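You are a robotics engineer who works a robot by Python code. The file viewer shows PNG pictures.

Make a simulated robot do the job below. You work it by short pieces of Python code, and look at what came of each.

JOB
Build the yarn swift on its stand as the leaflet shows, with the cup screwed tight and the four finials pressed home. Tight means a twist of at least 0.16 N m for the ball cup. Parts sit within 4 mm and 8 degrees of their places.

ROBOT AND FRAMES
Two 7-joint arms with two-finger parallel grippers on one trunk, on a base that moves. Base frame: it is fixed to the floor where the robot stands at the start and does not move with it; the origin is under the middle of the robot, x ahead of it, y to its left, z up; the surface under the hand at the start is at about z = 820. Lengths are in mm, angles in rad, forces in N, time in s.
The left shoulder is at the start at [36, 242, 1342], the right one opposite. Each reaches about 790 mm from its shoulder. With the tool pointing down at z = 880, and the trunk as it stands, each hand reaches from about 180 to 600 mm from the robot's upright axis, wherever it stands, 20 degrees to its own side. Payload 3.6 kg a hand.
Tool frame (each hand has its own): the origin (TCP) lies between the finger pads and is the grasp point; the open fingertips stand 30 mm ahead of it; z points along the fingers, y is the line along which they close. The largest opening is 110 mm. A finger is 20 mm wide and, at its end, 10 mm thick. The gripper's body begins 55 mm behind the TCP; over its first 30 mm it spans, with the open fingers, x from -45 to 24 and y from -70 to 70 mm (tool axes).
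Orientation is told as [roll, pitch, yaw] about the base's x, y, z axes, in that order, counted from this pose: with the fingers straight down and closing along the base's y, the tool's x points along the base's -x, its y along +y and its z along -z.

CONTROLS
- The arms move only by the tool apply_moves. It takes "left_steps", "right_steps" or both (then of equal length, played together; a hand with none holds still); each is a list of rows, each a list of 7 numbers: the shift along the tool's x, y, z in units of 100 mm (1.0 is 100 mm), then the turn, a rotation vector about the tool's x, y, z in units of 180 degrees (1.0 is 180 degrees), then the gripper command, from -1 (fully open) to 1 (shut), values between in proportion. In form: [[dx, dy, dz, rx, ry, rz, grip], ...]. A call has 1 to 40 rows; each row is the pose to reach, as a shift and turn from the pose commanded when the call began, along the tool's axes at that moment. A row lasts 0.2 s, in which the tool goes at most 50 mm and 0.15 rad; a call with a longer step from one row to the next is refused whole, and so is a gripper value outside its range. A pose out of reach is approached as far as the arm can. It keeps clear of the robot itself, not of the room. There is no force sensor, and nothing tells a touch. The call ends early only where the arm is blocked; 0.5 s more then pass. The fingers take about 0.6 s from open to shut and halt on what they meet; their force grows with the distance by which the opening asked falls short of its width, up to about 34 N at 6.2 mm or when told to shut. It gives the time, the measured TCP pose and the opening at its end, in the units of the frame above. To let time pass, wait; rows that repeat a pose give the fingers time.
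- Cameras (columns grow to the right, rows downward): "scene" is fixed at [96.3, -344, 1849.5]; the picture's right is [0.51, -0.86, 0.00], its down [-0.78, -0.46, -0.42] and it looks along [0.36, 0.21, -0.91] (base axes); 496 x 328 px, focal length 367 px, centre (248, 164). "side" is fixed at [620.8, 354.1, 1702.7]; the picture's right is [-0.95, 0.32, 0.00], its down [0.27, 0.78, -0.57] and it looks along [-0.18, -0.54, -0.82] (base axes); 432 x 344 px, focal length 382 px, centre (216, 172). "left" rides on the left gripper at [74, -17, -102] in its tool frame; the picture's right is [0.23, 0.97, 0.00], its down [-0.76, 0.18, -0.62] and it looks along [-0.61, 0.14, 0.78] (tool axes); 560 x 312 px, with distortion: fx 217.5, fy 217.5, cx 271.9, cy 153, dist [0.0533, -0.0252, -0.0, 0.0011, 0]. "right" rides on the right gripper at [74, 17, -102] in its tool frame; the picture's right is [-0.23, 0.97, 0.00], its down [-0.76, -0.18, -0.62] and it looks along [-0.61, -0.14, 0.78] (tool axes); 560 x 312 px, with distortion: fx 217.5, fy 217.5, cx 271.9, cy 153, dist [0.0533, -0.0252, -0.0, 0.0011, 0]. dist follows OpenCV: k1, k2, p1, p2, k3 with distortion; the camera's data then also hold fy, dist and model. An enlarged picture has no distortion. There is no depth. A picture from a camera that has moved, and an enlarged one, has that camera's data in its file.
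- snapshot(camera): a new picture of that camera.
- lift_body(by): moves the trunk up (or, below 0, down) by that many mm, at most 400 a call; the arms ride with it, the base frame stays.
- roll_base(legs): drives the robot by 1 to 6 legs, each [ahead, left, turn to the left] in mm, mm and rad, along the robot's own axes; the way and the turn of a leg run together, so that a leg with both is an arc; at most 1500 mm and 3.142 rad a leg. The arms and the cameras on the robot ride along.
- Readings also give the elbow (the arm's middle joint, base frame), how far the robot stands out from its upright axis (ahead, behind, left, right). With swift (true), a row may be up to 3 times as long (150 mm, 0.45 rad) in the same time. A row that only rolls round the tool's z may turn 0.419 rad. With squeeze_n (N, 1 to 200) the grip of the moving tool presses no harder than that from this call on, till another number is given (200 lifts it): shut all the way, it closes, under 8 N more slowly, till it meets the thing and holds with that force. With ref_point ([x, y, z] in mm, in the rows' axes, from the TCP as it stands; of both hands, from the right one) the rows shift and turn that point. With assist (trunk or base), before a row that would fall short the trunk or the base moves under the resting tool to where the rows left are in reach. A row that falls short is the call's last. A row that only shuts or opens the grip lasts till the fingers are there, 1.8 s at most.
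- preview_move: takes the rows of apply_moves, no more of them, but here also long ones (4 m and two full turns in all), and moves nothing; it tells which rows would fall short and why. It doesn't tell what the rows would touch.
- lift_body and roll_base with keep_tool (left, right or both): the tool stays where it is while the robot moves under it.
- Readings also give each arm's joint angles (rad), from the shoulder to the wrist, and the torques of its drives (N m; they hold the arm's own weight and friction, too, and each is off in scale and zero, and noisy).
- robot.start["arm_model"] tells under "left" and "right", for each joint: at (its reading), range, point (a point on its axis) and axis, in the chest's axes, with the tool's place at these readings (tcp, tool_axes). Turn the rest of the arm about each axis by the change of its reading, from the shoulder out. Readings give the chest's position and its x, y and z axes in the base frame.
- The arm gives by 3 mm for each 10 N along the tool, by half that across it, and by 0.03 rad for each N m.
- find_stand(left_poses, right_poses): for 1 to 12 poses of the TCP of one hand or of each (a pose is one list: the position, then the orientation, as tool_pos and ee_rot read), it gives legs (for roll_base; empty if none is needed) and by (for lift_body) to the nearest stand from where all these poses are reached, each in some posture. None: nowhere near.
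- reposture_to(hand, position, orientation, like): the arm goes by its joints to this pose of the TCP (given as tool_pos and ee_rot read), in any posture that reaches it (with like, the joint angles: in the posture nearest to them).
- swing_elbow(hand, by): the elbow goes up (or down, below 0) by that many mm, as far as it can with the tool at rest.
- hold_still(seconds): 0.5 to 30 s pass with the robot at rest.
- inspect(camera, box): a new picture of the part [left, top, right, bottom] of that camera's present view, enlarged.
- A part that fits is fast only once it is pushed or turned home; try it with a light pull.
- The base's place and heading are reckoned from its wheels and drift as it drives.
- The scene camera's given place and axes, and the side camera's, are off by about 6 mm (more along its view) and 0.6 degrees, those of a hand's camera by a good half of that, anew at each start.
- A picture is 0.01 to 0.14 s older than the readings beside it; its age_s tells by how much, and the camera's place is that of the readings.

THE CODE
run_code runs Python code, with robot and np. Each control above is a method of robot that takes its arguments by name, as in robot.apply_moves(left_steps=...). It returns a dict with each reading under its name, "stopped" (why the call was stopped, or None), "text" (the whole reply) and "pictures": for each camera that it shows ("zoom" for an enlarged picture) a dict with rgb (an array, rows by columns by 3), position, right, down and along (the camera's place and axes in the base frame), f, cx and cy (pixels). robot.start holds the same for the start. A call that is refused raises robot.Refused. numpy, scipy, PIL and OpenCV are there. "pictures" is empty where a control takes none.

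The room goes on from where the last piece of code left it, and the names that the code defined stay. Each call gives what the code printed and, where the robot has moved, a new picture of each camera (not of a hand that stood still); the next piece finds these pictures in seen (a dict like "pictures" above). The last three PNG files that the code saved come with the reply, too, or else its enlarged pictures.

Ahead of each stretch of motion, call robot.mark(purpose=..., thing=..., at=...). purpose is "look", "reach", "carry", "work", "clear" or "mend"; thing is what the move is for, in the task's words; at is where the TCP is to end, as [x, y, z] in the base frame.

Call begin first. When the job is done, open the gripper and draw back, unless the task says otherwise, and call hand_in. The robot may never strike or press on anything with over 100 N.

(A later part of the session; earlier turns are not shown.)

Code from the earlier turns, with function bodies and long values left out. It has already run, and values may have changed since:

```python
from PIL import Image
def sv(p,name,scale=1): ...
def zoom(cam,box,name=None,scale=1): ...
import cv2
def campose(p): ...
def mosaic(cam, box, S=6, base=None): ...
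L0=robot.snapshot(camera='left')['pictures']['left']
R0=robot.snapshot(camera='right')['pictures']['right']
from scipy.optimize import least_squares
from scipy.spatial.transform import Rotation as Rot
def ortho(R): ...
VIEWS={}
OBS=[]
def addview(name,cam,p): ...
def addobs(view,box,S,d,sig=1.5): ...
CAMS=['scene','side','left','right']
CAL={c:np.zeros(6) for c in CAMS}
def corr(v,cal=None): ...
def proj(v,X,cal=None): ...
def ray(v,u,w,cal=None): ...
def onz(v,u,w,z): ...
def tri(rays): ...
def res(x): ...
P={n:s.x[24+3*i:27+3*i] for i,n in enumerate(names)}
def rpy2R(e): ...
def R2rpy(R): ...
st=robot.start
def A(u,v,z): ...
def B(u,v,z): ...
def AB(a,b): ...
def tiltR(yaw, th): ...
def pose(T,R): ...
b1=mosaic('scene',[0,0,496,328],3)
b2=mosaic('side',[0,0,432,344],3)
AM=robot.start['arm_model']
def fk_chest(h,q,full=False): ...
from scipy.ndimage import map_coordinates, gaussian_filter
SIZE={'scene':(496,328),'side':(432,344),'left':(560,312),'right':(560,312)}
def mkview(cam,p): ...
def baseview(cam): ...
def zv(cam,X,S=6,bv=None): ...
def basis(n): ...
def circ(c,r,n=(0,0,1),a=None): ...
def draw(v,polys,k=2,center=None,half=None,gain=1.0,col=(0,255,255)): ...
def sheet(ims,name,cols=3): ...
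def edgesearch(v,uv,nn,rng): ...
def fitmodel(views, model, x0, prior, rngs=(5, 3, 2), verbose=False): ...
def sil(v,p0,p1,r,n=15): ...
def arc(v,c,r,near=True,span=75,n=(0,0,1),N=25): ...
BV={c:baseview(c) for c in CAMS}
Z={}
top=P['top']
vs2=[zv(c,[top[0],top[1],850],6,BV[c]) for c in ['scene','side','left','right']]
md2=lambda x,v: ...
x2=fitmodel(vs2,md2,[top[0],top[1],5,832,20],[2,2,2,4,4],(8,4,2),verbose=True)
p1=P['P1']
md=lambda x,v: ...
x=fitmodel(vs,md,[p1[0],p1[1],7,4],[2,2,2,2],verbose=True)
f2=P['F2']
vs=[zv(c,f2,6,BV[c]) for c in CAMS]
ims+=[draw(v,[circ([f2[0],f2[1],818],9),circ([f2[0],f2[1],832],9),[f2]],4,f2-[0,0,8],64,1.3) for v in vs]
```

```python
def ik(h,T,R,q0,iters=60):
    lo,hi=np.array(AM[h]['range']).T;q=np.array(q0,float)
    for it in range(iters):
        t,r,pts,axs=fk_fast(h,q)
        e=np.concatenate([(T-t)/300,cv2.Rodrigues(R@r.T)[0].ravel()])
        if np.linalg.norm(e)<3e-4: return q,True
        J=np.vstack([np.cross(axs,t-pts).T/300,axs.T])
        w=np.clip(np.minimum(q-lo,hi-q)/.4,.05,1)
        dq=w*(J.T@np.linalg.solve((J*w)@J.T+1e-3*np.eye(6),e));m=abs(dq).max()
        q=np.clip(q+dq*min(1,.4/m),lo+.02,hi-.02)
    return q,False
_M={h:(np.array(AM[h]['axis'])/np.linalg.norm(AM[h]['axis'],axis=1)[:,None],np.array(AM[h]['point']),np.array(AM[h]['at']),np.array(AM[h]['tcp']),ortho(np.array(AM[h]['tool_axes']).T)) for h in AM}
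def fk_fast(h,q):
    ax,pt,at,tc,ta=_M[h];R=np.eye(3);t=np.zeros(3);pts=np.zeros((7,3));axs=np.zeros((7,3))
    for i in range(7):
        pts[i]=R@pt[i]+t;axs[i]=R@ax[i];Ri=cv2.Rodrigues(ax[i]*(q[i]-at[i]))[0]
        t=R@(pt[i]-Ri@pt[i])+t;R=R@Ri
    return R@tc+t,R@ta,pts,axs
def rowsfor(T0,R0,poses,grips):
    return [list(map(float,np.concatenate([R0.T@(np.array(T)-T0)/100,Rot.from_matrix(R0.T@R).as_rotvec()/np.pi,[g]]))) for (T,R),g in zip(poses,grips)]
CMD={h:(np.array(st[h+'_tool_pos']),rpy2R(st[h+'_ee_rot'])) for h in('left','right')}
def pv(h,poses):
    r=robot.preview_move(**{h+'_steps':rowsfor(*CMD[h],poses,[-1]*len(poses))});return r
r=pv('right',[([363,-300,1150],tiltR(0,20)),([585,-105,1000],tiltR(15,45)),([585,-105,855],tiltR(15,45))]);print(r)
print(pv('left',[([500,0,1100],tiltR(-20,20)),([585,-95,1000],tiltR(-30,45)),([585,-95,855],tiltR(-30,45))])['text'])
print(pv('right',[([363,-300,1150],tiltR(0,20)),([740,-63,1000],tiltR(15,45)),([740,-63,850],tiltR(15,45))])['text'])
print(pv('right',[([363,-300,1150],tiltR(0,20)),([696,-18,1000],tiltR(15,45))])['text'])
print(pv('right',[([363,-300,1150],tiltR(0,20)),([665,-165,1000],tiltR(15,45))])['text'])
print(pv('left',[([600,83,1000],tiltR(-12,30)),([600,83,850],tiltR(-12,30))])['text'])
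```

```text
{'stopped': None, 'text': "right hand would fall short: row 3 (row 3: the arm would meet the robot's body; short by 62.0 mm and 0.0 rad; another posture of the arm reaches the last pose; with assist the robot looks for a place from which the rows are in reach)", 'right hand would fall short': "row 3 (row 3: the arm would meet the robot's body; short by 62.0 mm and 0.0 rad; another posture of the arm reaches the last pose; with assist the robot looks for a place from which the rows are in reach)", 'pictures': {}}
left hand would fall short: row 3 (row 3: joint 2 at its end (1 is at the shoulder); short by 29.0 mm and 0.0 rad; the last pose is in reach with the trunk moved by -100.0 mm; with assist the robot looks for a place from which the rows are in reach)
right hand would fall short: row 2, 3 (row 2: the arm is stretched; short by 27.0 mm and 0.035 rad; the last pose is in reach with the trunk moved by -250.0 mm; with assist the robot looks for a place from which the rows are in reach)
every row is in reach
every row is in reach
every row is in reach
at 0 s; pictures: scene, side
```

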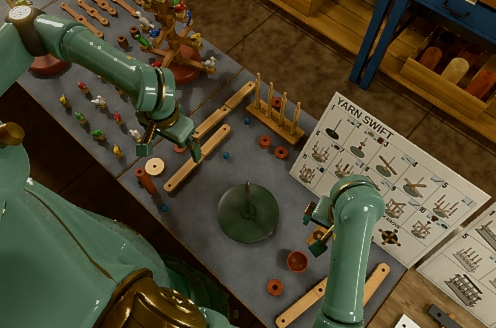

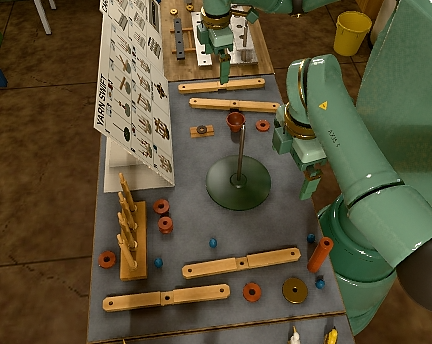

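```python
from scipy.spatial.transform import Slerp
GR={'left':-1.,'right':-1.}
LAST=dict(robot.start); LOG=[]
def gw(w): return float(np.clip(1-2*w/110,-1,1))
def meas(h,r=None):
    r=r or LAST; return np.array(r[h+'_tool_pos']),rpy2R(r[h+'_ee_rot'])
def fk_world(h,r=None):
    r=r or LAST; A_=ortho(np.array(r['chest axes']).T);c=np.array(r['chest position'])
    T,R,pts,axs=fk_fast(h,np.array(r[h+'_joint angles']));return c+A_@T,A_@R,c+pts@A_.T
def plan(h,wps,w=2.0,wmax=.125,start=None):
    # wps: (T,R,grip,mm per row); corners are rounded over w rows
    T0,R0=start or CMD[h];Ts=[T0];Rs=[R0];gs=[GR[h]];ts=[0]
    for T,R,g,v in wps:
        T=np.array(T,float);R=Rs[-1] if R is None else R;g=gs[-1] if g is None else g
        ang=Rot.from_matrix(Rs[-1].T@R).magnitude()
        ts.append(ts[-1]+max(np.linalg.norm(T-Ts[-1])/v,ang/wmax,.3));Ts.append(T);Rs.append(R);gs.append(g)
    ts=np.array(ts);Ts=np.array(Ts);sl=Slerp(ts,Rot.from_matrix(np.array(Rs)))
    N=int(np.ceil(ts[-1]+w));out=[]
    for k in range(1,N+1):
        t=np.clip(k/N*(ts[-1]+w)-w+np.linspace(0,w,9),0,ts[-1])
        out.append((np.array([np.interp(t,ts,Ts[:,i]).mean() for i in range(3)]),sl(t).mean().as_matrix(),float(np.interp(t,ts,gs).mean())))
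    return out
def report(r,hs):
    for h in hs:
        T,R=meas(h,r);Tc,Rc=CMD[h];Tf,Rf,_=fk_world(h,r)
        print(h,'t',r['clock'],'TCP',T,'-cmd',(T-Tc).round(1),'rot err',Rot.from_matrix(R@Rc.T).as_rotvec().round(4),'w',r[h+'_grip_width'],'elbow',r[h+'_elbow'],'q',r[h+'_joint angles'],'tau',r[h+'_joint torques'],'chest',r['chest position'])
        LOG.append((h,Tc.copy(),Rc.copy(),{k:v for k,v in r.items() if k!='pictures'},{c:campose(p) for c,p in r['pictures'].items()}))
    if r['stopped']: print('STOPPED',r['stopped'])
def play(paths,check=True,dry=False,**kw):
    global LAST
    n=max(len(p) for p in paths.values());paths={h:p+[p[-1]]*(n-len(p)) for h,p in paths.items()}
    if check or dry:
        idx=np.unique(np.linspace(0,n-1,min(n,40)).round().astype(int))
        t=robot.preview_move(**{h+'_steps':rowsfor(*CMD[h],[p[i][:2] for i in idx],[p[i][2] for i in idx]) for h,p in paths.items()})['text']
        if dry: print(n,'rows:',t); return
        if 'every row is in reach' not in t: raise RuntimeError(t)
    for i in range(0,n,40):
        r=robot.apply_moves(**{h+'_steps':rowsfor(*CMD[h],[q[:2] for q in p[i:i+40]],[q[2] for q in p[i:i+40]]) for h,p in paths.items()},**kw)
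        for h,p in paths.items(): q=p[i:i+40][-1];CMD[h]=(q[0].copy(),q[1].copy());GR[h]=q[2]
        LAST=r
        if r['stopped']:
            report(r,paths);print(r['text']);raise RuntimeError('stopped')
    report(r,paths);return r
def go(h,wps,w=2.0,**kw): return play({h:plan(h,wps,w)},**kw)
def grip(h,g,n=1,**kw): return play({h:[(CMD[h][0],CMD[h][1],g)]*n},check=False,**kw)
def mark(p,thing,at): robot.mark(purpose=p,thing=thing,at=[float(round(x,1)) for x in at])
mark('reach','red spool',[349,4,1015])
r=robot.lift_body(by=-120);LAST=r;print(r['text'])
for h in CMD:
    print(h,fk_world(h)[0].round(1),fk_world(h,robot.start)[0].round(1))
```

```text
clock: 2.0
left_tool_pos: [347.1, 4.1, 1013.7]
left_ee_rot: [-0.001, -0.001, 0.0]
left_grip_width: 110.0
left_joint angles: [1.993, 0.194, -1.918, 2.007, 2.14, -1.41, 2.131]
left_joint torques: [11.93, 1.03, 6.4, -1.12, -0.35, 0.16, 0.08]
left_elbow: [362.9, 275.2, 1308.4]
right_tool_pos: [362.8, -392.8, 954.1]
right_ee_rot: [-0.001, 0.0, 0.0]
right_grip_width: 110.2
right_joint angles: [0.229, 0.85, 0.054, 2.117, 2.84, 2.862, 2.265]
right_joint torques: [8.11, 8.96, 4.39, 2.6, 0.18, -0.13, -0.03]
right_elbow: [115.9, -476.3, 1019.7]
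trunk travel left (down, up): [-337.0, 427.0]
robot x, y, heading: [1.5, 0.6, -0.0]
stands out: [428.0, 270.0, 342.0, 554.0]
chest position: [41.1, -0.6, 1223.2]
chest axes: [[0.9932, 0.0, -0.1163], [0.0, 1.0, 0.0001], [0.1163, -0.0002, 0.9932]]
left [ 346.5    3.9 1013.6] [ 347.5    5.6 1133.4]
right [ 361.3 -393.   952.7] [ 362.4 -391.6 1072.7]
at 2 s; pictures: scene, right, left, side
```

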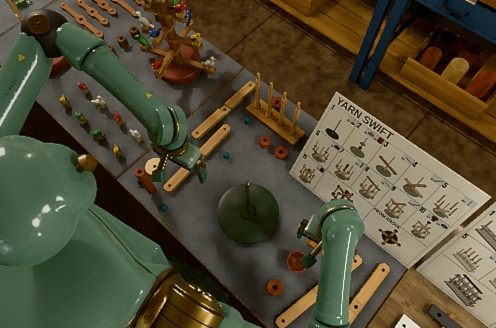

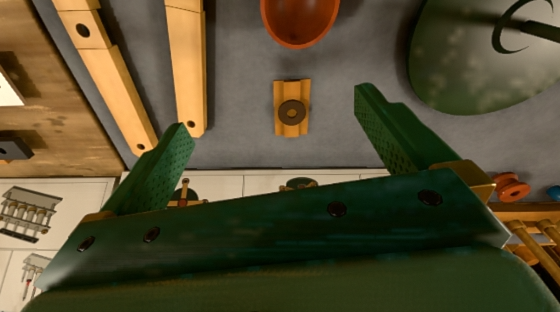

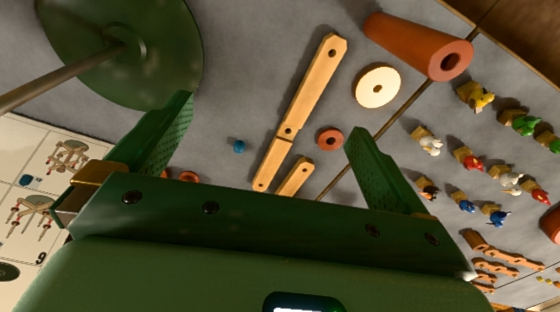

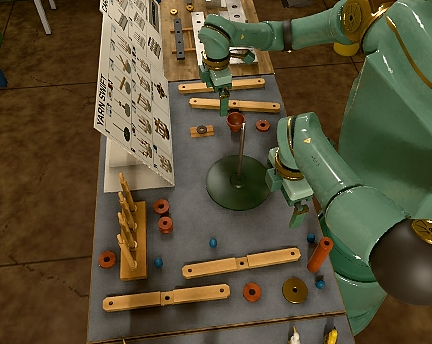

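```python
BV={c:baseview(c) for c in CAMS}
ims=[];FT={}
for h in('left','right'):
    T,R=meas(h);print(h,'cam in tool',(R.T@(BV[h]['C']-T)).round(2))
    for sy in(-55,55):
        v=zv(h,T+R@[0,sy,28],6,BV[h]);FT[h,sy]=v
        ims.append(draw(v,[[T+R@[-10,sy,0],T+R@[-10,sy,30],T+R@[10,sy,30],T+R@[10,sy,0]]],1,gain=2.2))
sheet([cv2.resize(i,None,fx=1.6,fy=1.6,interpolation=cv2.INTER_CUBIC) for i in ims],'a.png',2)
ims=[]
for h in('left','right'):
    T,R=meas(h)
    for c in('scene','side'):
        v=zv(c,T+R@[0,0,0],6,BV[c])
        ims.append(draw(v,[[T+R@[-10,sy,0],T+R@[-10,sy,30],T+R@[10,sy,30],T+R@[10,sy,0]] for sy in(-55,55,-65,65)],2,gain=1.3))
sheet(ims,'b.png',2)
```

```text
left cam in tool [  72.2   -16.7  -103.66]
right cam in tool [ 72.5   15.1  -99.72]
at 2 s; pictures: a.png, b.png
```

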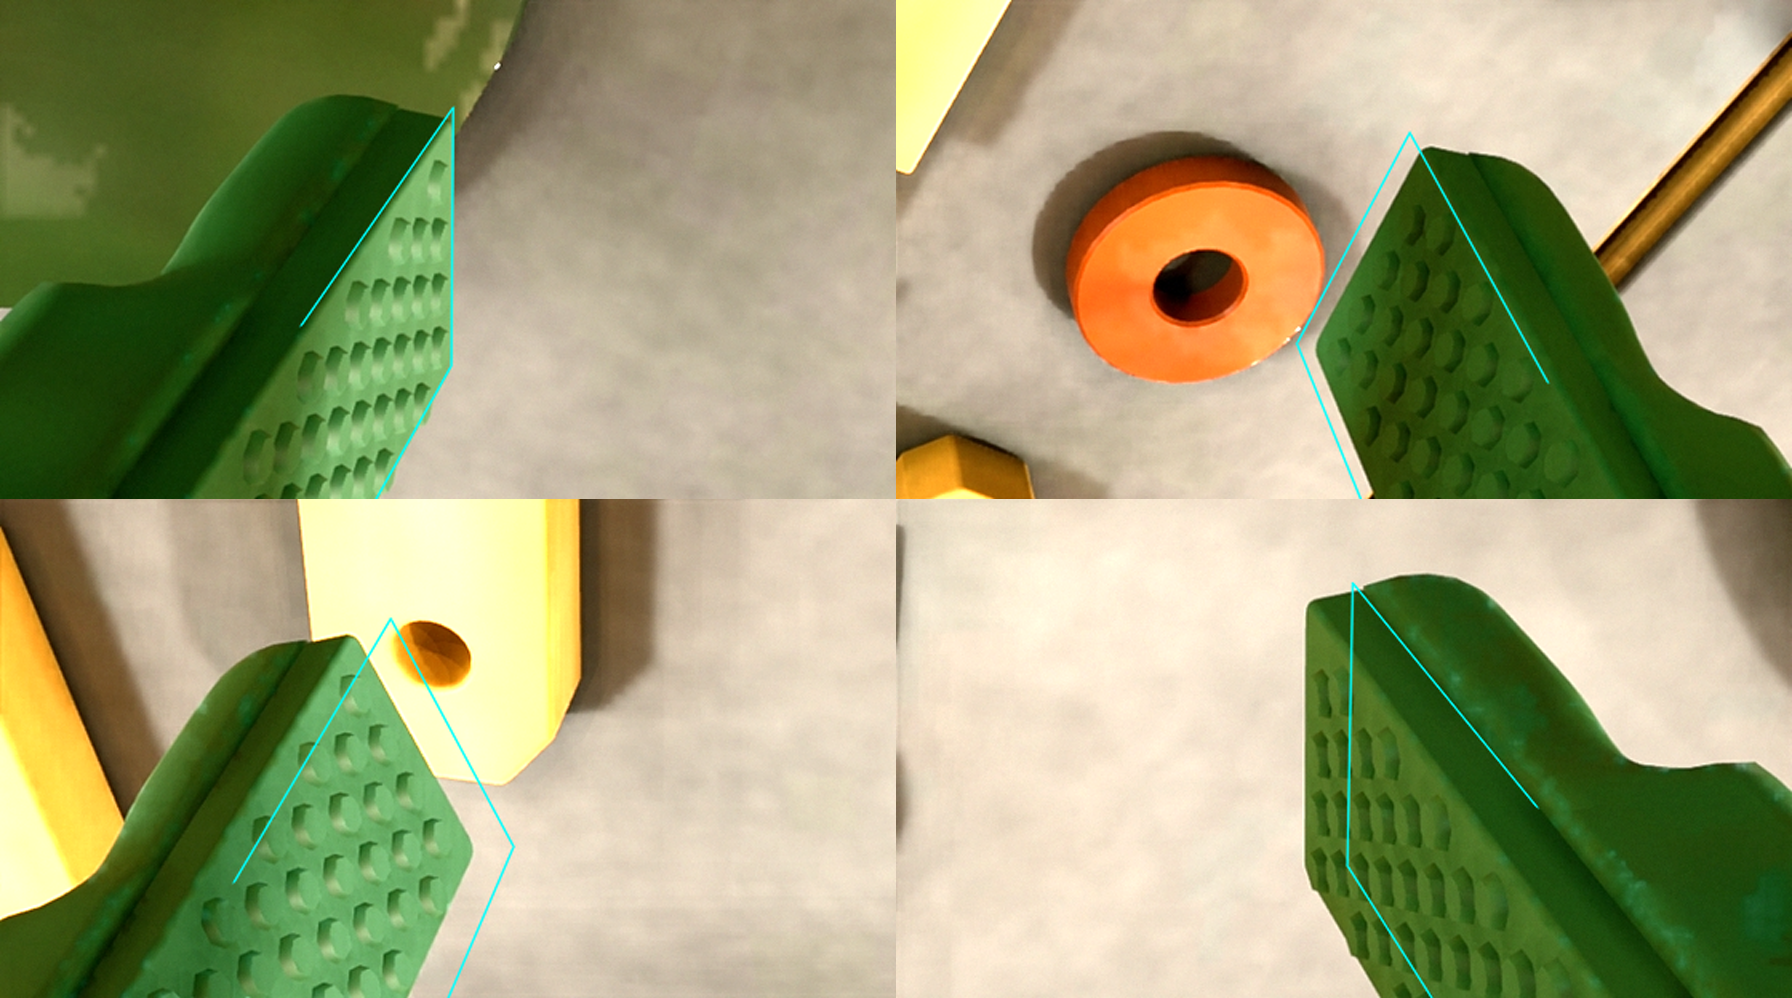

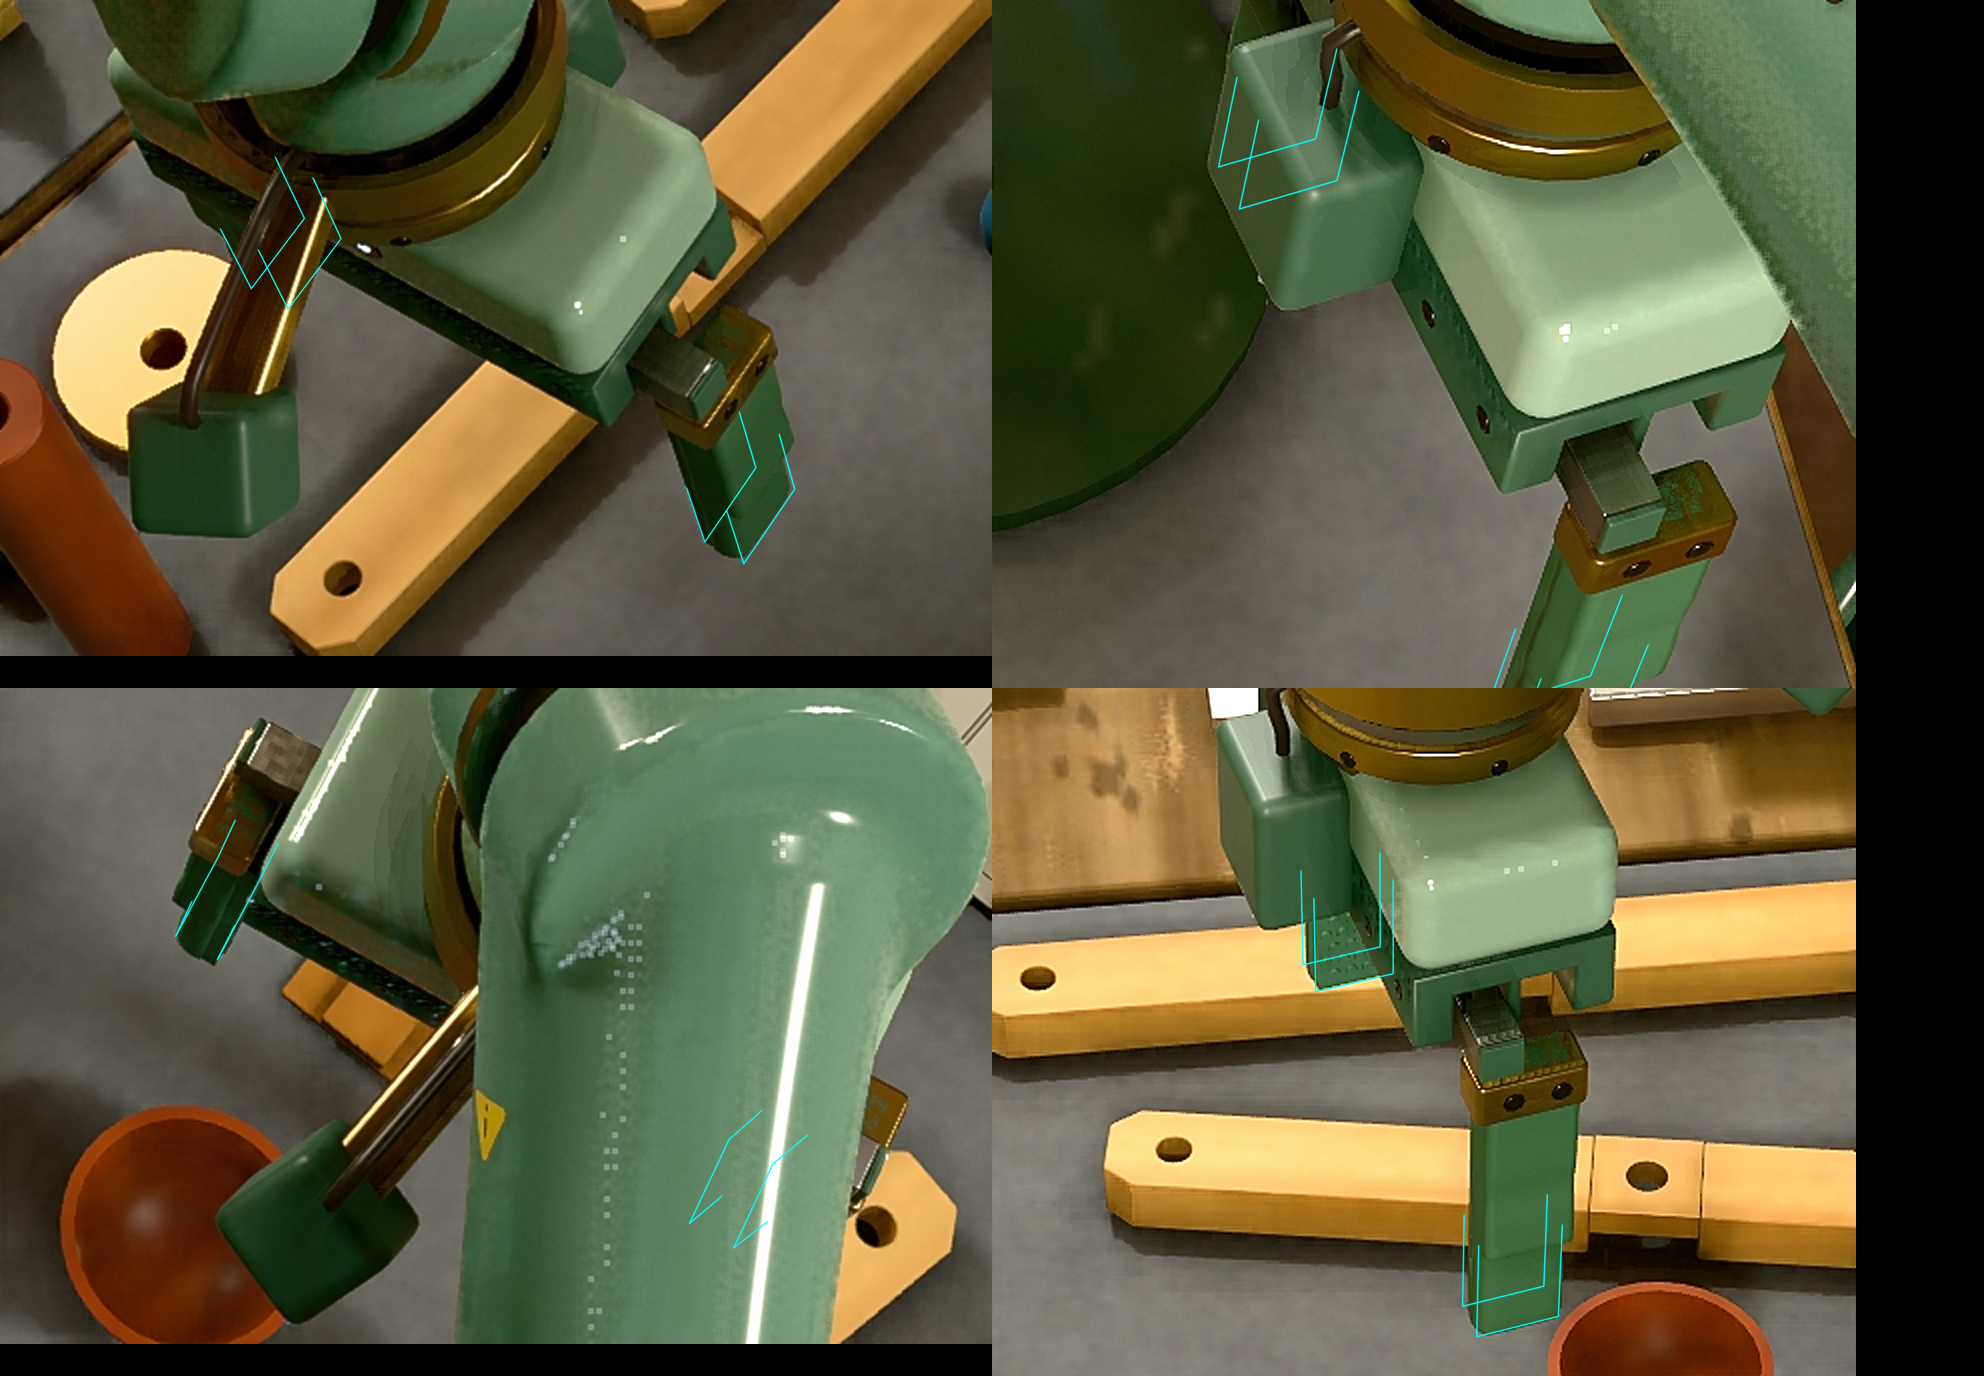

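```python
MN={'left':(np.array([74.,-17,-102]),ortho(np.array([[.2279,.9737,-.001],[-.7617,.1775,-.6232],[-.6067,.1429,.782]]))),
    'right':(np.array([74.,17,-102]),ortho(np.array([[-.2279,.9737,.001],[-.7617,-.1775,-.6232],[-.6067,-.1429,.782]])))}
def toolest(h,r,p):
    # blend of reading, joint model and camera data
    T,R=meas(h,r);C,Rc=campose(p);R2=ortho(Rc).T@MN[h][1];Rm=ortho(R+R2);T2=C-Rm@MN[h][0]
    return (T+T2)/2,Rm
def settool(v,T,R):
    h=v['cam'];v['T']=np.array(T,float);v['Rt']=R;v['C']=v['T']+R@MN[h][0];v['R']=MN[h][1]@R.T;return v
POSES={}
POSES['L0']=('left',)+toolest('left',robot.start,L0);POSES['R0']=('right',)+toolest('right',robot.start,R0)
L1=robot.snapshot(camera='left')['pictures']['left'];R1=robot.snapshot(camera='right')['pictures']['right']
POSES['L1']=('left',)+toolest('left',LAST,L1);POSES['R1']=('right',)+toolest('right',LAST,R1)
# observations as normalised image coords: (view,name,xn,yn,sigma)
OB=[(v,n,(u-VIEWS[v]['cx'])/VIEWS[v]['f'],(w-VIEWS[v]['cy'])/VIEWS[v]['f'],s/VIEWS[v]['f']) for v,n,u,w,s in OBS]
FEAT={**{n:4.7 for n in['A1','A2','B1','B2','C1','C2','D1','D2']},**{n:5.5 for n in['Ac','Bc','Cc','Dc']},**{n:3.9 for n in['F1','F2','F3','F4']}}
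P['D1']=B(1045.5,127.5,834);P['F4']=B(1416.5,1329.5,839.2)
def fit2d(v,X,r,rngs=(14,6,3,2)):
    C,R=corr(v);d=X-C;d/=np.linalg.norm(d);e1=np.cross(d,R[1]);e1/=np.linalg.norm(e1);e2=np.cross(d,e1)
    x=fitmodel([v],lambda x,v:[circ(X+x[0]*e1+x[1]*e2,r+x[2])],[0,0,0],[5,5,.05],rngs);return X+x[0]*e1+x[1]*e2
def nrm(v,X): u,w=proj(v,X);return (u-v['cx'])/v['f'],(w-v['cy'])/v['f']
ims=[];NEW=[]
for vn,c,ns in[('sc','scene',['A1','A2','B1','B2','Bc','C1','D2','F1','F2','F3']),('sd','side',['A2','B1','B2','Bc','C1','C2','Cc','D1','D2','Dc','F1','F2','F3','F4']),('L1','left',['A1','Ac','A2','B1','F2']),('R1','right',['Dc','D2','C2'])]:
    for n in ns:
        v=zv(c,P[n],6 if c in('scene','side') else 4,BV[c]);X=fit2d(v,P[n],FEAT[n],(4,2,2) if c in('scene','side') else (9,5,3,2))
        im=draw(v,[circ(X,FEAT[n])],3,X,30,1.2);cv2.putText(im,vn+n,(3,14),0,.5,(255,255,255));ims.append(im);NEW.append((vn,n)+nrm(v,X)+(.5/v['f'],))
sheet(ims,'a.png',8)
FOB=[]
for (h,sy),pts in {('left',-55):[(452,117),(452,366)],('left',55):[(529,144),(419,349)],('right',-55):[(354,133),(474,354)],('right',55):[(411,101),(409,369)]}.items():
    v=FT[h,sy]
    for sx,(u,w) in zip((1,-1),pts): FOB.append((h,sx,sy,((u+.5)/1.6-v['cx'])/v['f'],((w+.5)/1.6-v['cy'])/v['f']))
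```

```text
at 2 s; pictures: a.png
```

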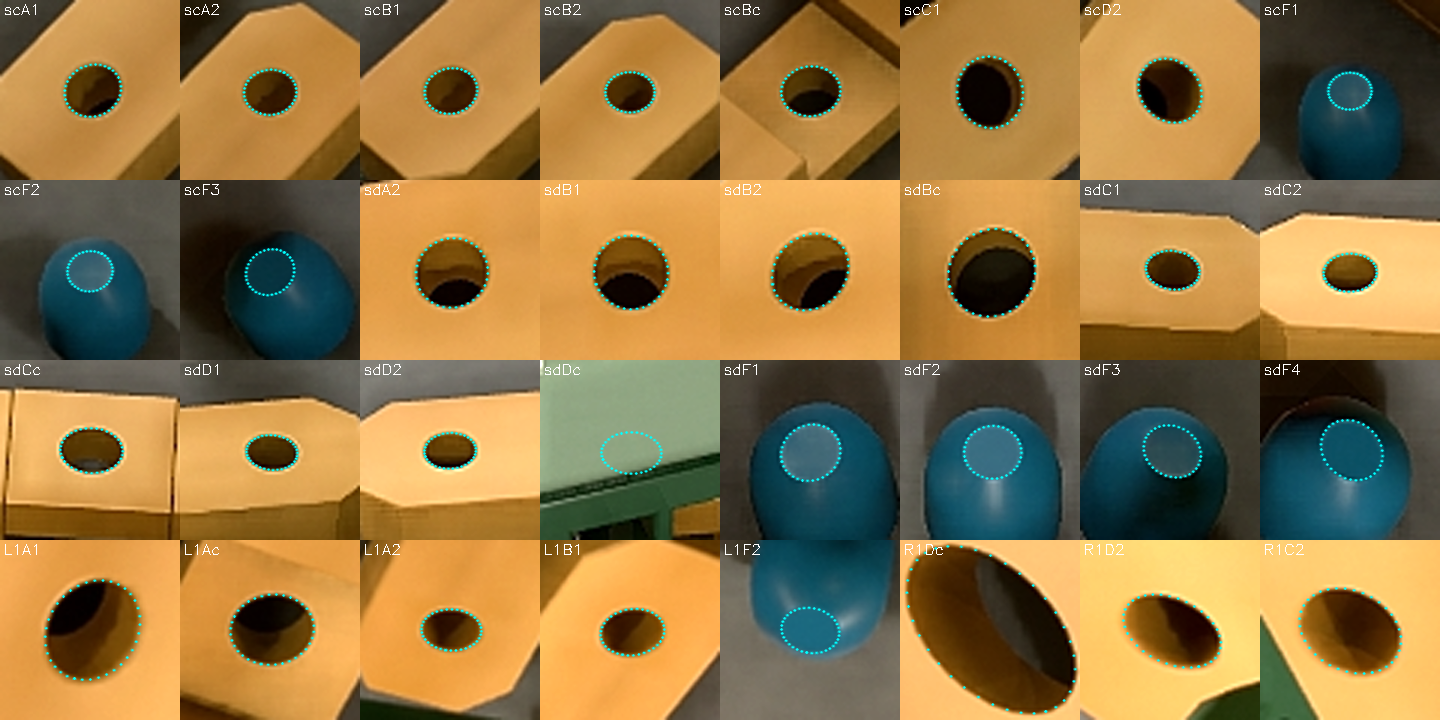

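```python
NEW=[o for o in NEW if not(o[0]=='sd' and o[1]=='Dc')]
keys={(o[0],o[1]) for o in NEW};OB=[o for o in OB if (o[0],o[1]) not in keys]+NEW
P['foot']=np.array([373.55,-171.2,834.5])
for vn,v in zip(['sc','sd','L0'],vs2[:3]):
    X=fit2d(v,P['foot'],20,(4,2,2));OB.append((vn,'foot')+nrm(v,X)+(.7/v['f'],))
for vn,c in(('L1','left'),('R1','right')):
    v=zv(c,P['foot'],3,BV[c]);X=fit2d(v,P['foot'],20,(5,3,2));print(vn,(X-P['foot']).round(1));OB.append((vn,'foot')+nrm(v,X)+(1.5/v['f'],))
DP={}
def runBA(verbose=True):
    global P
    names=sorted({o[1] for o in OB});pn=list(POSES)
    def unpack(x):
        cal={c:x[6*i:6*i+6] for i,c in enumerate(CAMS)};k=24
        dp={n:x[k+6*i:k+6*i+6] for i,n in enumerate(pn)};k+=6*len(pn)
        return cal,dp,{n:x[k+3*i:k+3*i+3] for i,n in enumerate(names)},x[-1]
    def cams(cal,dp):
        out={k:corr(VIEWS[k],cal) for k in('sc','sd')}
        for n in pn:
            h,T,R=POSES[n];out[n]=corr(settool(dict(cam=h),T+dp[n][:3],Rot.from_rotvec(dp[n][3:]).as_matrix()@R),cal)
        return out
    def res(x):
        cal,dp,Q,hw=unpack(x);cm=cams(cal,dp);r=[]
        for v,n,a,b,s in OB:
            C,R=cm[v];q=R@(Q[n]-C);r+=[(q[0]/q[2]-a)/s,(q[1]/q[2]-b)/s]
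        for h,sx,sy,a,b in FOB:
            C,R=corr(settool(dict(cam=h),np.zeros(3),np.eye(3)),cal);q=R@(np.array([sx*hw,sy,30])-C);r+=[(q[0]/q[2]-a)/.002,(q[1]/q[2]-b)/.002]
        for c in CAMS:
            k=1 if c in('scene','side') else .55
            r+=list(cal[c][:3]/(np.array([4,4,7])*k))+list(cal[c][3:]/(0.007*k))
        for n in pn: r+=list(dp[n][:3]/.7)+list(dp[n][3:]/.001)
        for grp,s in((['A1','A2','B1','B2','C1','C2','D1','D2','Cc','Dc'],.1),(['P1','P2','P3','P4'],.5),(['ring1','ring2','ring3','ring4'],.2),(['F1','F2','F3','F4'],.1),(['Ac','Bc'],.1)):
            zs=np.array([Q[n][2] for n in grp]);r+=list((zs-zs.mean())/s)
        Ls=[]
        for a in 'ABCD': r+=list(((Q[a+'1']+Q[a+'2'])/2-Q[a+'c'])[:2]/.05);Ls.append(np.linalg.norm(Q[a+'1']-Q[a+'2']))
        r+=list((np.array(Ls)-np.mean(Ls))/.05);r+=list((Q['top']-Q['foot'])[:2]/.1);r.append((hw-10)/.3)
        return np.array(r)
    x0=np.concatenate([CAL[c] for c in CAMS]+[DP.get(n,np.zeros(6)) for n in pn]+[P[n] for n in names]+[[9.8]])
    s=least_squares(res,x0,x_scale='jac',loss='soft_l1',max_nfev=25);cal,dp,Q,hw=unpack(s.x)
    CAL.update(cal);DP.update(dp);P.update(Q)
    if verbose:
        for c in CAMS: print(c,CAL[c][:3].round(1),np.degrees(CAL[c][3:]).round(2))
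        for n in pn: print(n,dp[n][:3].round(2),dp[n][3:].round(4))
        print('hw',hw,'rms',np.sqrt((s.fun**2).mean()),'bad',[(o[0],o[1],s.fun[2*i:2*i+2].round(1)) for i,o in enumerate(OB) if abs(s.fun[2*i:2*i+2]).max()>2.5],'finger',s.fun[2*len(OB):2*len(OB)+16].round(1))
        print({n:P[n].round(1).tolist() for n in names},np.linalg.norm(P['A1']-P['A2']))
runBA()
```

```text
L1 [ 0.1 -0.4  0.2]
R1 [ 2.  -1.1 -0.3]
scene [ 0.7 -1.6  1.5] [-0.57  0.42 -0.22]
side [-1.9 -1.5 -2.7] [-0.03 -0.17  0.19]
left [-2.3 -2.2 -0.6] [ 0.19  0.13 -0.13]
right [ 3.3 -0.8  7.4] [ 0.3  -0.12  0.23]
L0 [ 0.08  0.13 -0.57] [ 0.     -0.     -0.0001]
R0 [ 0.38 -0.36  0.28] [-0.0004 -0.0002  0.0007]
L1 [-0.04 -0.03  0.1 ] [ 0.0001 -0.0002 -0.0002]
R1 [-0.64  0.28  0.04] [ 0.0001 -0.     -0.0002]
hw 9.630569933623534 rms 0.3561327610773183 bad [] finger [-0.  -0.1 -0.4  0.4  0.3 -0.1 -0.1 -0.2  0.  -0.2  0.3 -0.9 -0.1  0.1
 -0.   0.7]
{'A1': [326.9, 71.7, 833.1], 'A2': [574.6, 32.7, 833.1], 'Ac': [450.8, 52.2, 825.2], 'B1': [518.8, 101.2, 833.1], 'B2': [764.0, 48.8, 833.1], 'Bc': [641.4, 75.0, 825.2], 'C1': [170.4, -395.7, 833.1], 'C2': [401.1, -493.9, 833.1], 'Cc': [285.7, -444.8, 833.1], 'D1': [172.1, -515.7, 833.1], 'D2': [417.3, -567.8, 833.1], 'Dc': [294.7, -541.8, 833.1], 'F1': [640.3, -12.8, 837.4], 'F2': [499.6, -19.2, 837.5], 'F3': [263.5, 47.5, 837.5], 'F4': [295.6, 157.8, 837.4], 'P1': [697.6, -17.7, 1006.6], 'P2': [687.3, -66.6, 1006.5], 'P3': [677.0, -115.3, 1006.5], 'P4': [666.6, -164.4, 1006.4], 'brass': [357.4, 152.3, 825.5], 'cup': [314.9, -359.0, 859.3], 'foot': [375.7, -171.1, 833.6], 'ring1': [595.8, -161.6, 826.3], 'ring2': [755.9, -60.4, 826.3], 'ring3': [453.0, 124.6, 826.3], 'ring4': [232.6, -338.3, 826.3], 'sleeve': [291.0, 113.7, 958.2], 'spool': [598.8, -101.5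, 843.1], 'top': [375.7, -171.1, 1059.9], 'washer': [415.0, -378.9, 828.6]} 250.67371128575041
at 2 s; pictures: 247_zoom.png, 248_zoom.png
```

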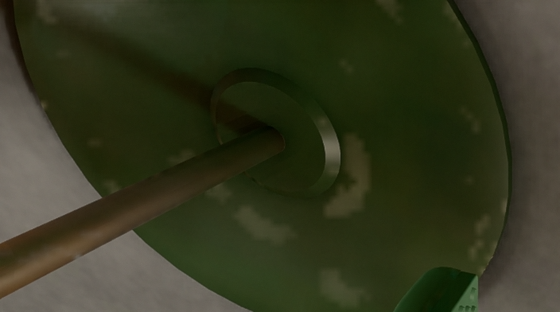

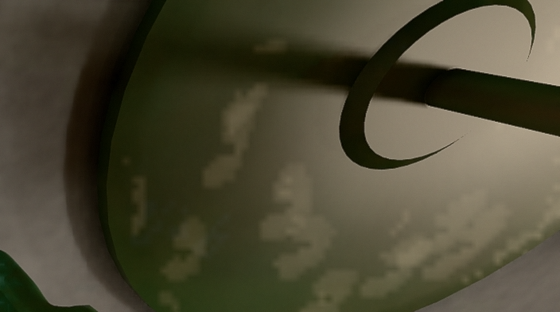

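```python
ZT=817.1;SP=np.array([375.7,-171.1])
def hd(psi): return np.array([np.cos(np.radians(psi)),np.sin(np.radians(psi)),0])
UP=np.array([0,0,1.])
def cyl(c,r,z0,z1): return ('cyl',np.array(c[:2],float),r,z0,z1)
def bar(a,b,hw,z0,z1,ext=0): return ('bar',np.array(a[:2],float),np.array(b[:2],float),hw,z0,z1,ext)
WORLD={'spindle':cyl(SP,5,ZT,1060),'stand':cyl(SP,92,ZT,829),'rack':bar(P['P1'],P['P4'],30,ZT,837,25),'sleeve':cyl(P['sleeve'],14,ZT,958),'spool':cyl(P['spool'],18,ZT,843),'brass':cyl(P['brass'],29,ZT,825.5),'cup':cyl(P['cup'],28,ZT,859),'washer':bar(P['washer']-hd(-17)*34,P['washer']+hd(-17)*34,18,ZT,829),'tree':cyl([700,330],150,ZT,1200),'birds':bar([330,270],[560,230],25,ZT,870)}
for n in('P1','P2','P3','P4'): WORLD[n]=cyl(P[n],7,ZT,1007)
for n in('F1','F2','F3','F4'): WORLD[n]=cyl(P[n],9,ZT,838)
for n in('ring1','ring2','ring3','ring4'): WORLD[n]=cyl(P[n],21,ZT,826.5)
for a in'ABCD': WORLD['arm'+a]=bar(P[a+'1'],P[a+'2'],14,ZT,833,15)
LF0=np.array([545.5,-217,820.]);LFu=hd(-102.3);LFv=np.array([693.5,-247,1082.])-LF0;LFv-=LFu*(LFv@LFu);LFl=np.linalg.norm(LFv);LFv/=LFl
WORLD['leaflet']=('leaf',)
def sdf(o,X):
    if o[0]=='cyl': d=np.stack([np.linalg.norm(X[:,:2]-o[1],axis=1)-o[2],np.maximum(o[3]-X[:,2],X[:,2]-o[4])],1)
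    elif o[0]=='bar':
        u=o[2]-o[1];L=np.linalg.norm(u);u=u/L;Y=X[:,:2]-(o[1]+o[2])/2
        d=np.stack([abs(Y@u)-L/2-o[6],abs(Y@[-u[1],u[0]])-o[3],np.maximum(o[4]-X[:,2],X[:,2]-o[5])],1)
    else:
        Y=X-LF0;d=np.stack([abs(Y@LFu-215)-215,abs(Y@LFv-LFl/2)-LFl/2,abs(Y@np.cross(LFu,LFv))-2],1)
    return np.linalg.norm(np.maximum(d,0),axis=1)+np.minimum(d.max(1),0)
def boxpts(x,y,z,st=6):
    g=[np.linspace(a,b,max(2,int(abs(b-a)/st)+1)) for a,b in(x,y,z)];Q=np.stack(np.meshgrid(*g,indexing='ij'),-1).reshape(-1,3)
    return Q[np.any([(Q[:,i]==g[i][0])|(Q[:,i]==g[i][-1]) for i in range(3)],0)]
BODY=np.vstack([boxpts((-24,24),(-62,62),(-100,-55),8),boxpts((-46,-24),(-20,20),(-110,-62),7)])
def handpts(h,w):
    parts={'finger':(np.vstack([boxpts((-10,10),(s*w/2,s*(w/2+10)),(0,30),5) for s in(-1,1)]+[boxpts((-12,12),(s*w/2,s*(w/2+15)),(-55,0)) for s in(-1,1)]),0),'body':(BODY,0),'flange':(np.array([[0,0,-110.],[0,0,-135]]),42),'wrist':(np.array([[0,0,-185.]]),68)}
    c=MN[h][0]-14*MN[h][1][2];parts['cam']=(c[None],22);parts['bracket']=(np.linspace([35,0,-115],c,5),9);return parts
def clear(h,path,skip=(),lim=15,r=None):
    r=r or LAST;A_=ortho(np.array(r['chest axes']).T);c=np.array(r['chest position']);q=np.array(r[h+'_joint angles']);best={};allok=True
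    for k,(T,R,g) in enumerate(path):
        parts={n:(T+p@R.T,rad) for n,(p,rad) in handpts(h,55*(1-g)).items()}
        q,ok=ik(h,A_.T@(T-c),A_.T@R,q);allok&=ok;pts=c+fk_fast(h,q)[2]@A_.T;parts['forearm']=(np.linspace(pts[3],pts[5],10),50)
        for pn,(X,rad) in parts.items():
            ds={on:sdf(o,X).min()-rad for on,o in WORLD.items() if on not in skip};ds['table']=X[:,2].min()-rad-ZT
            for on,d in ds.items():
                if d<lim and d<best.get((pn,on),(1e9,))[0]: best[pn,on]=(round(float(d),1),k)
    print(h,len(path),'rows; near:',best,'ik',allok,'q',q.round(2),'elbow',pts[3].round(0))
def slant(axis,zcorner,psi,th=45,ahead=0):
    # TCP pose with the fingers' lowest corner at height zcorner, 'ahead' mm short of the axis
    R=tiltR(psi,th);return np.array([axis[0],axis[1],zcorner])-hd(psi)*ahead-R@[10,0,30],R
for h,n in(('left','L1'),('right','R1')): CMD[h]=(POSES[n][1]+DP[n][:3],POSES[n][2])
G,RG=slant(P['spool'],ZT+2.5,-40)
path=plan('left',[(G+[0,0,75]-hd(-40)*25,RG,gw(56),40),(G+[0,0,35],RG,None,20)])
clear('left',path+[(G,RG,gw(56))]);play({'left':path+[(G,RG,gw(56))]},dry=True)
```

```text
left 14 rows; near: {('finger', 'spool'): (10.0, 13), ('finger', 'ring1'): (7.5, 13), ('finger', 'table'): (2.5, 13)} ik True q [ 1.37  0.   -1.93  1.07  0.87 -0.56  1.14] elbow [ 354.  216. 1114.]
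14 rows: every row is in reach
at 2 s; pictures: scene, side
```

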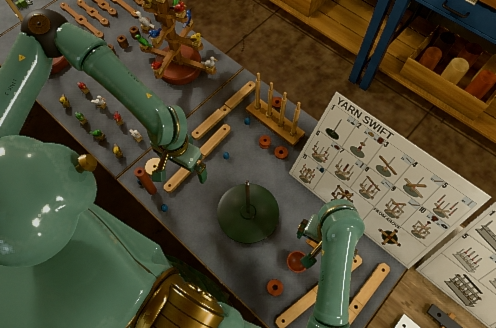

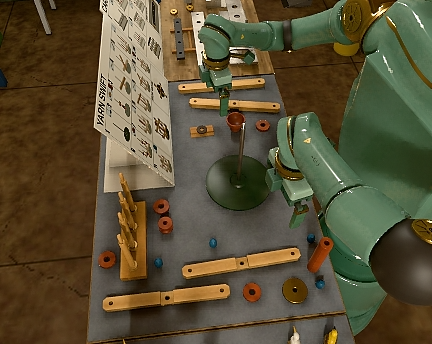

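```python
mark('reach','red spool',G)
go('left',[(G+[0,0,75]-hd(-40)*25,RG,gw(56),40),(G+[0,0,35],RG,None,20)])
def handview(h,X=None,S=None,T=None):
    # view tied to the best estimate of the tool pose
    global HB
    p=robot.snapshot(camera=h)['pictures'][h];Te,Re=toolest(h,LAST,p) if T is None else T
    bv=settool(mkview(h,p),Te,Re)
    return bv if X is None else settool(zv(h,X,S,bv),Te,Re)
v=handview('left',P['spool']-[0,0,5],2.5)
print(v['T']-CMD['left'][0])
def spoolmd(x,v): return [arc(v,[x[0],x[1],x[2]-.7],18,False,85),arc(v,[x[0],x[1],x[2]-25.3],18,True,85)]+sil(v,[x[0],x[1],x[2]-1.5],[x[0],x[1],x[2]-5],18,5)+sil(v,[x[0],x[1],x[2]-21],[x[0],x[1],x[2]-24.5],18,5)
x=fitmodel([v],spoolmd,P['spool'],[3,3,3],(12,6,3),True);print(x-P['spool'])
sheet([draw(v,spoolmd(P['spool'],v),1.5),draw(v,spoolmd(x,v),1.5)],'a.png',2)
```

```text
left t 5.2 TCP [589.6 -91.5 880.4] -cmd [ 1.7  0.9 -2.5] rot err [ 0.0025 -0.0003 -0.0007] w 55.7 elbow [361.9, 226.2, 1137.8] q [1.45, 0.038, -1.936, 1.175, 0.918, -0.625, 1.178] tau [15.72, -2.05, 6.2, 0.48, -0.59, 0.47, 0.06] chest [42.4, -0.2, 1223.0]
[ 1.65157339  1.09679556 -1.91871582]
  med res 0.0 n 24 / 73
[-6.9734145   2.90235449 -0.95480254]
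at 5 s; pictures: scene, left, side, a.png
```

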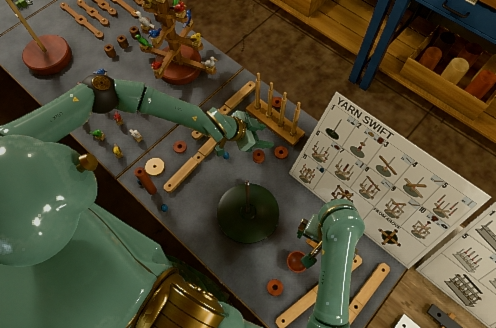

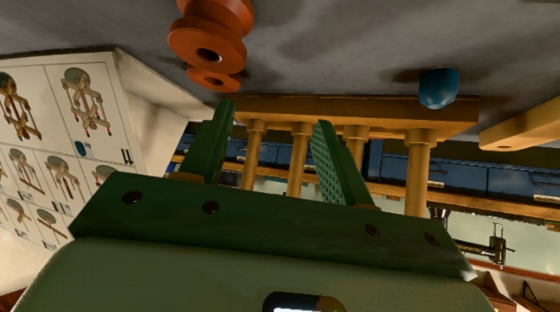

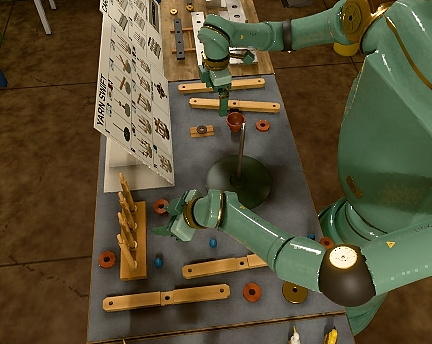

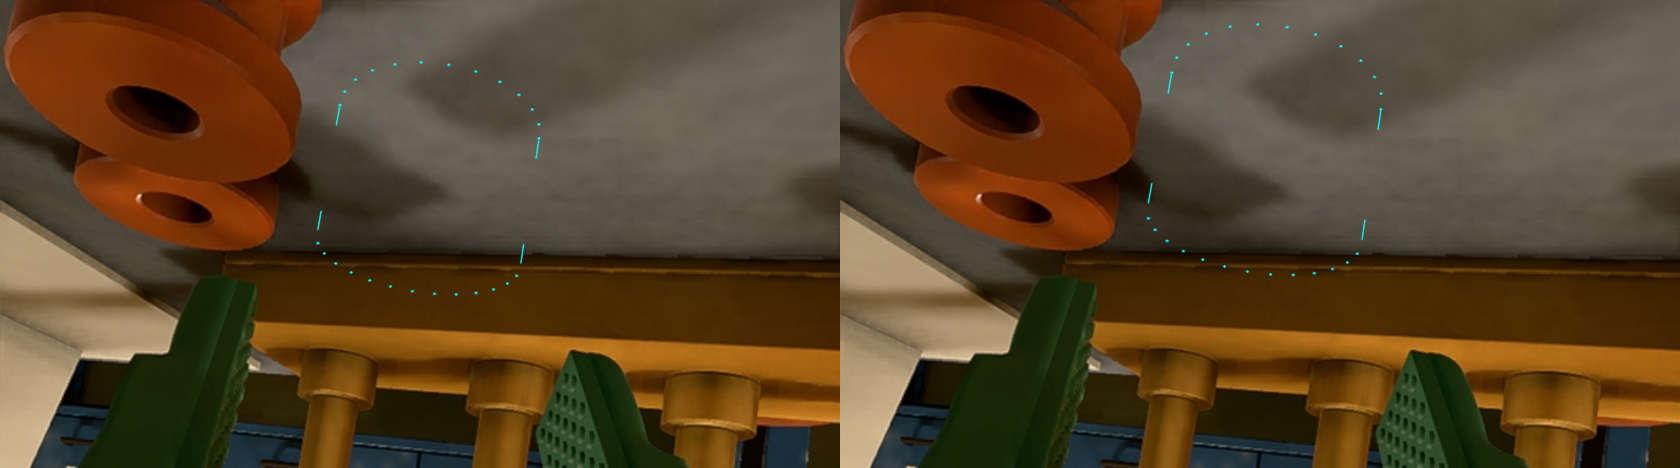

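```python
BV={c:baseview(c) for c in ('scene','side')}
X=onz(BV['scene'],259.5,154.5,843);print(X)
vsc=zv('scene',X,6,BV['scene']);vsd=zv('side',X,4,BV['side']);vl=handview('left',X-[0,0,5],2.5)
X1=fit2d(vsc,X,5.6,(10,5,2));print(X1)
pl=[circ(X1,5.5),circ(X1,18),circ(P['ring1'],21),circ(P['F1'],3.9),circ(P['F2'],3.9)]
sheet([draw(v,pl,1.7) for v in(vsc,vsd,vl)],'a.png',2)
bigC=mosaic('scene',[120,60,400,328],4);Image.fromarray(np.clip(bigC*1.3,0,255).astype('uint8')).save('b.png')
```

```text
[ 547.2535149  -110.95246799  843.        ]
[ 545.56974929 -109.11025128  842.67463973]
at 5 s; pictures: a.png, b.png
```

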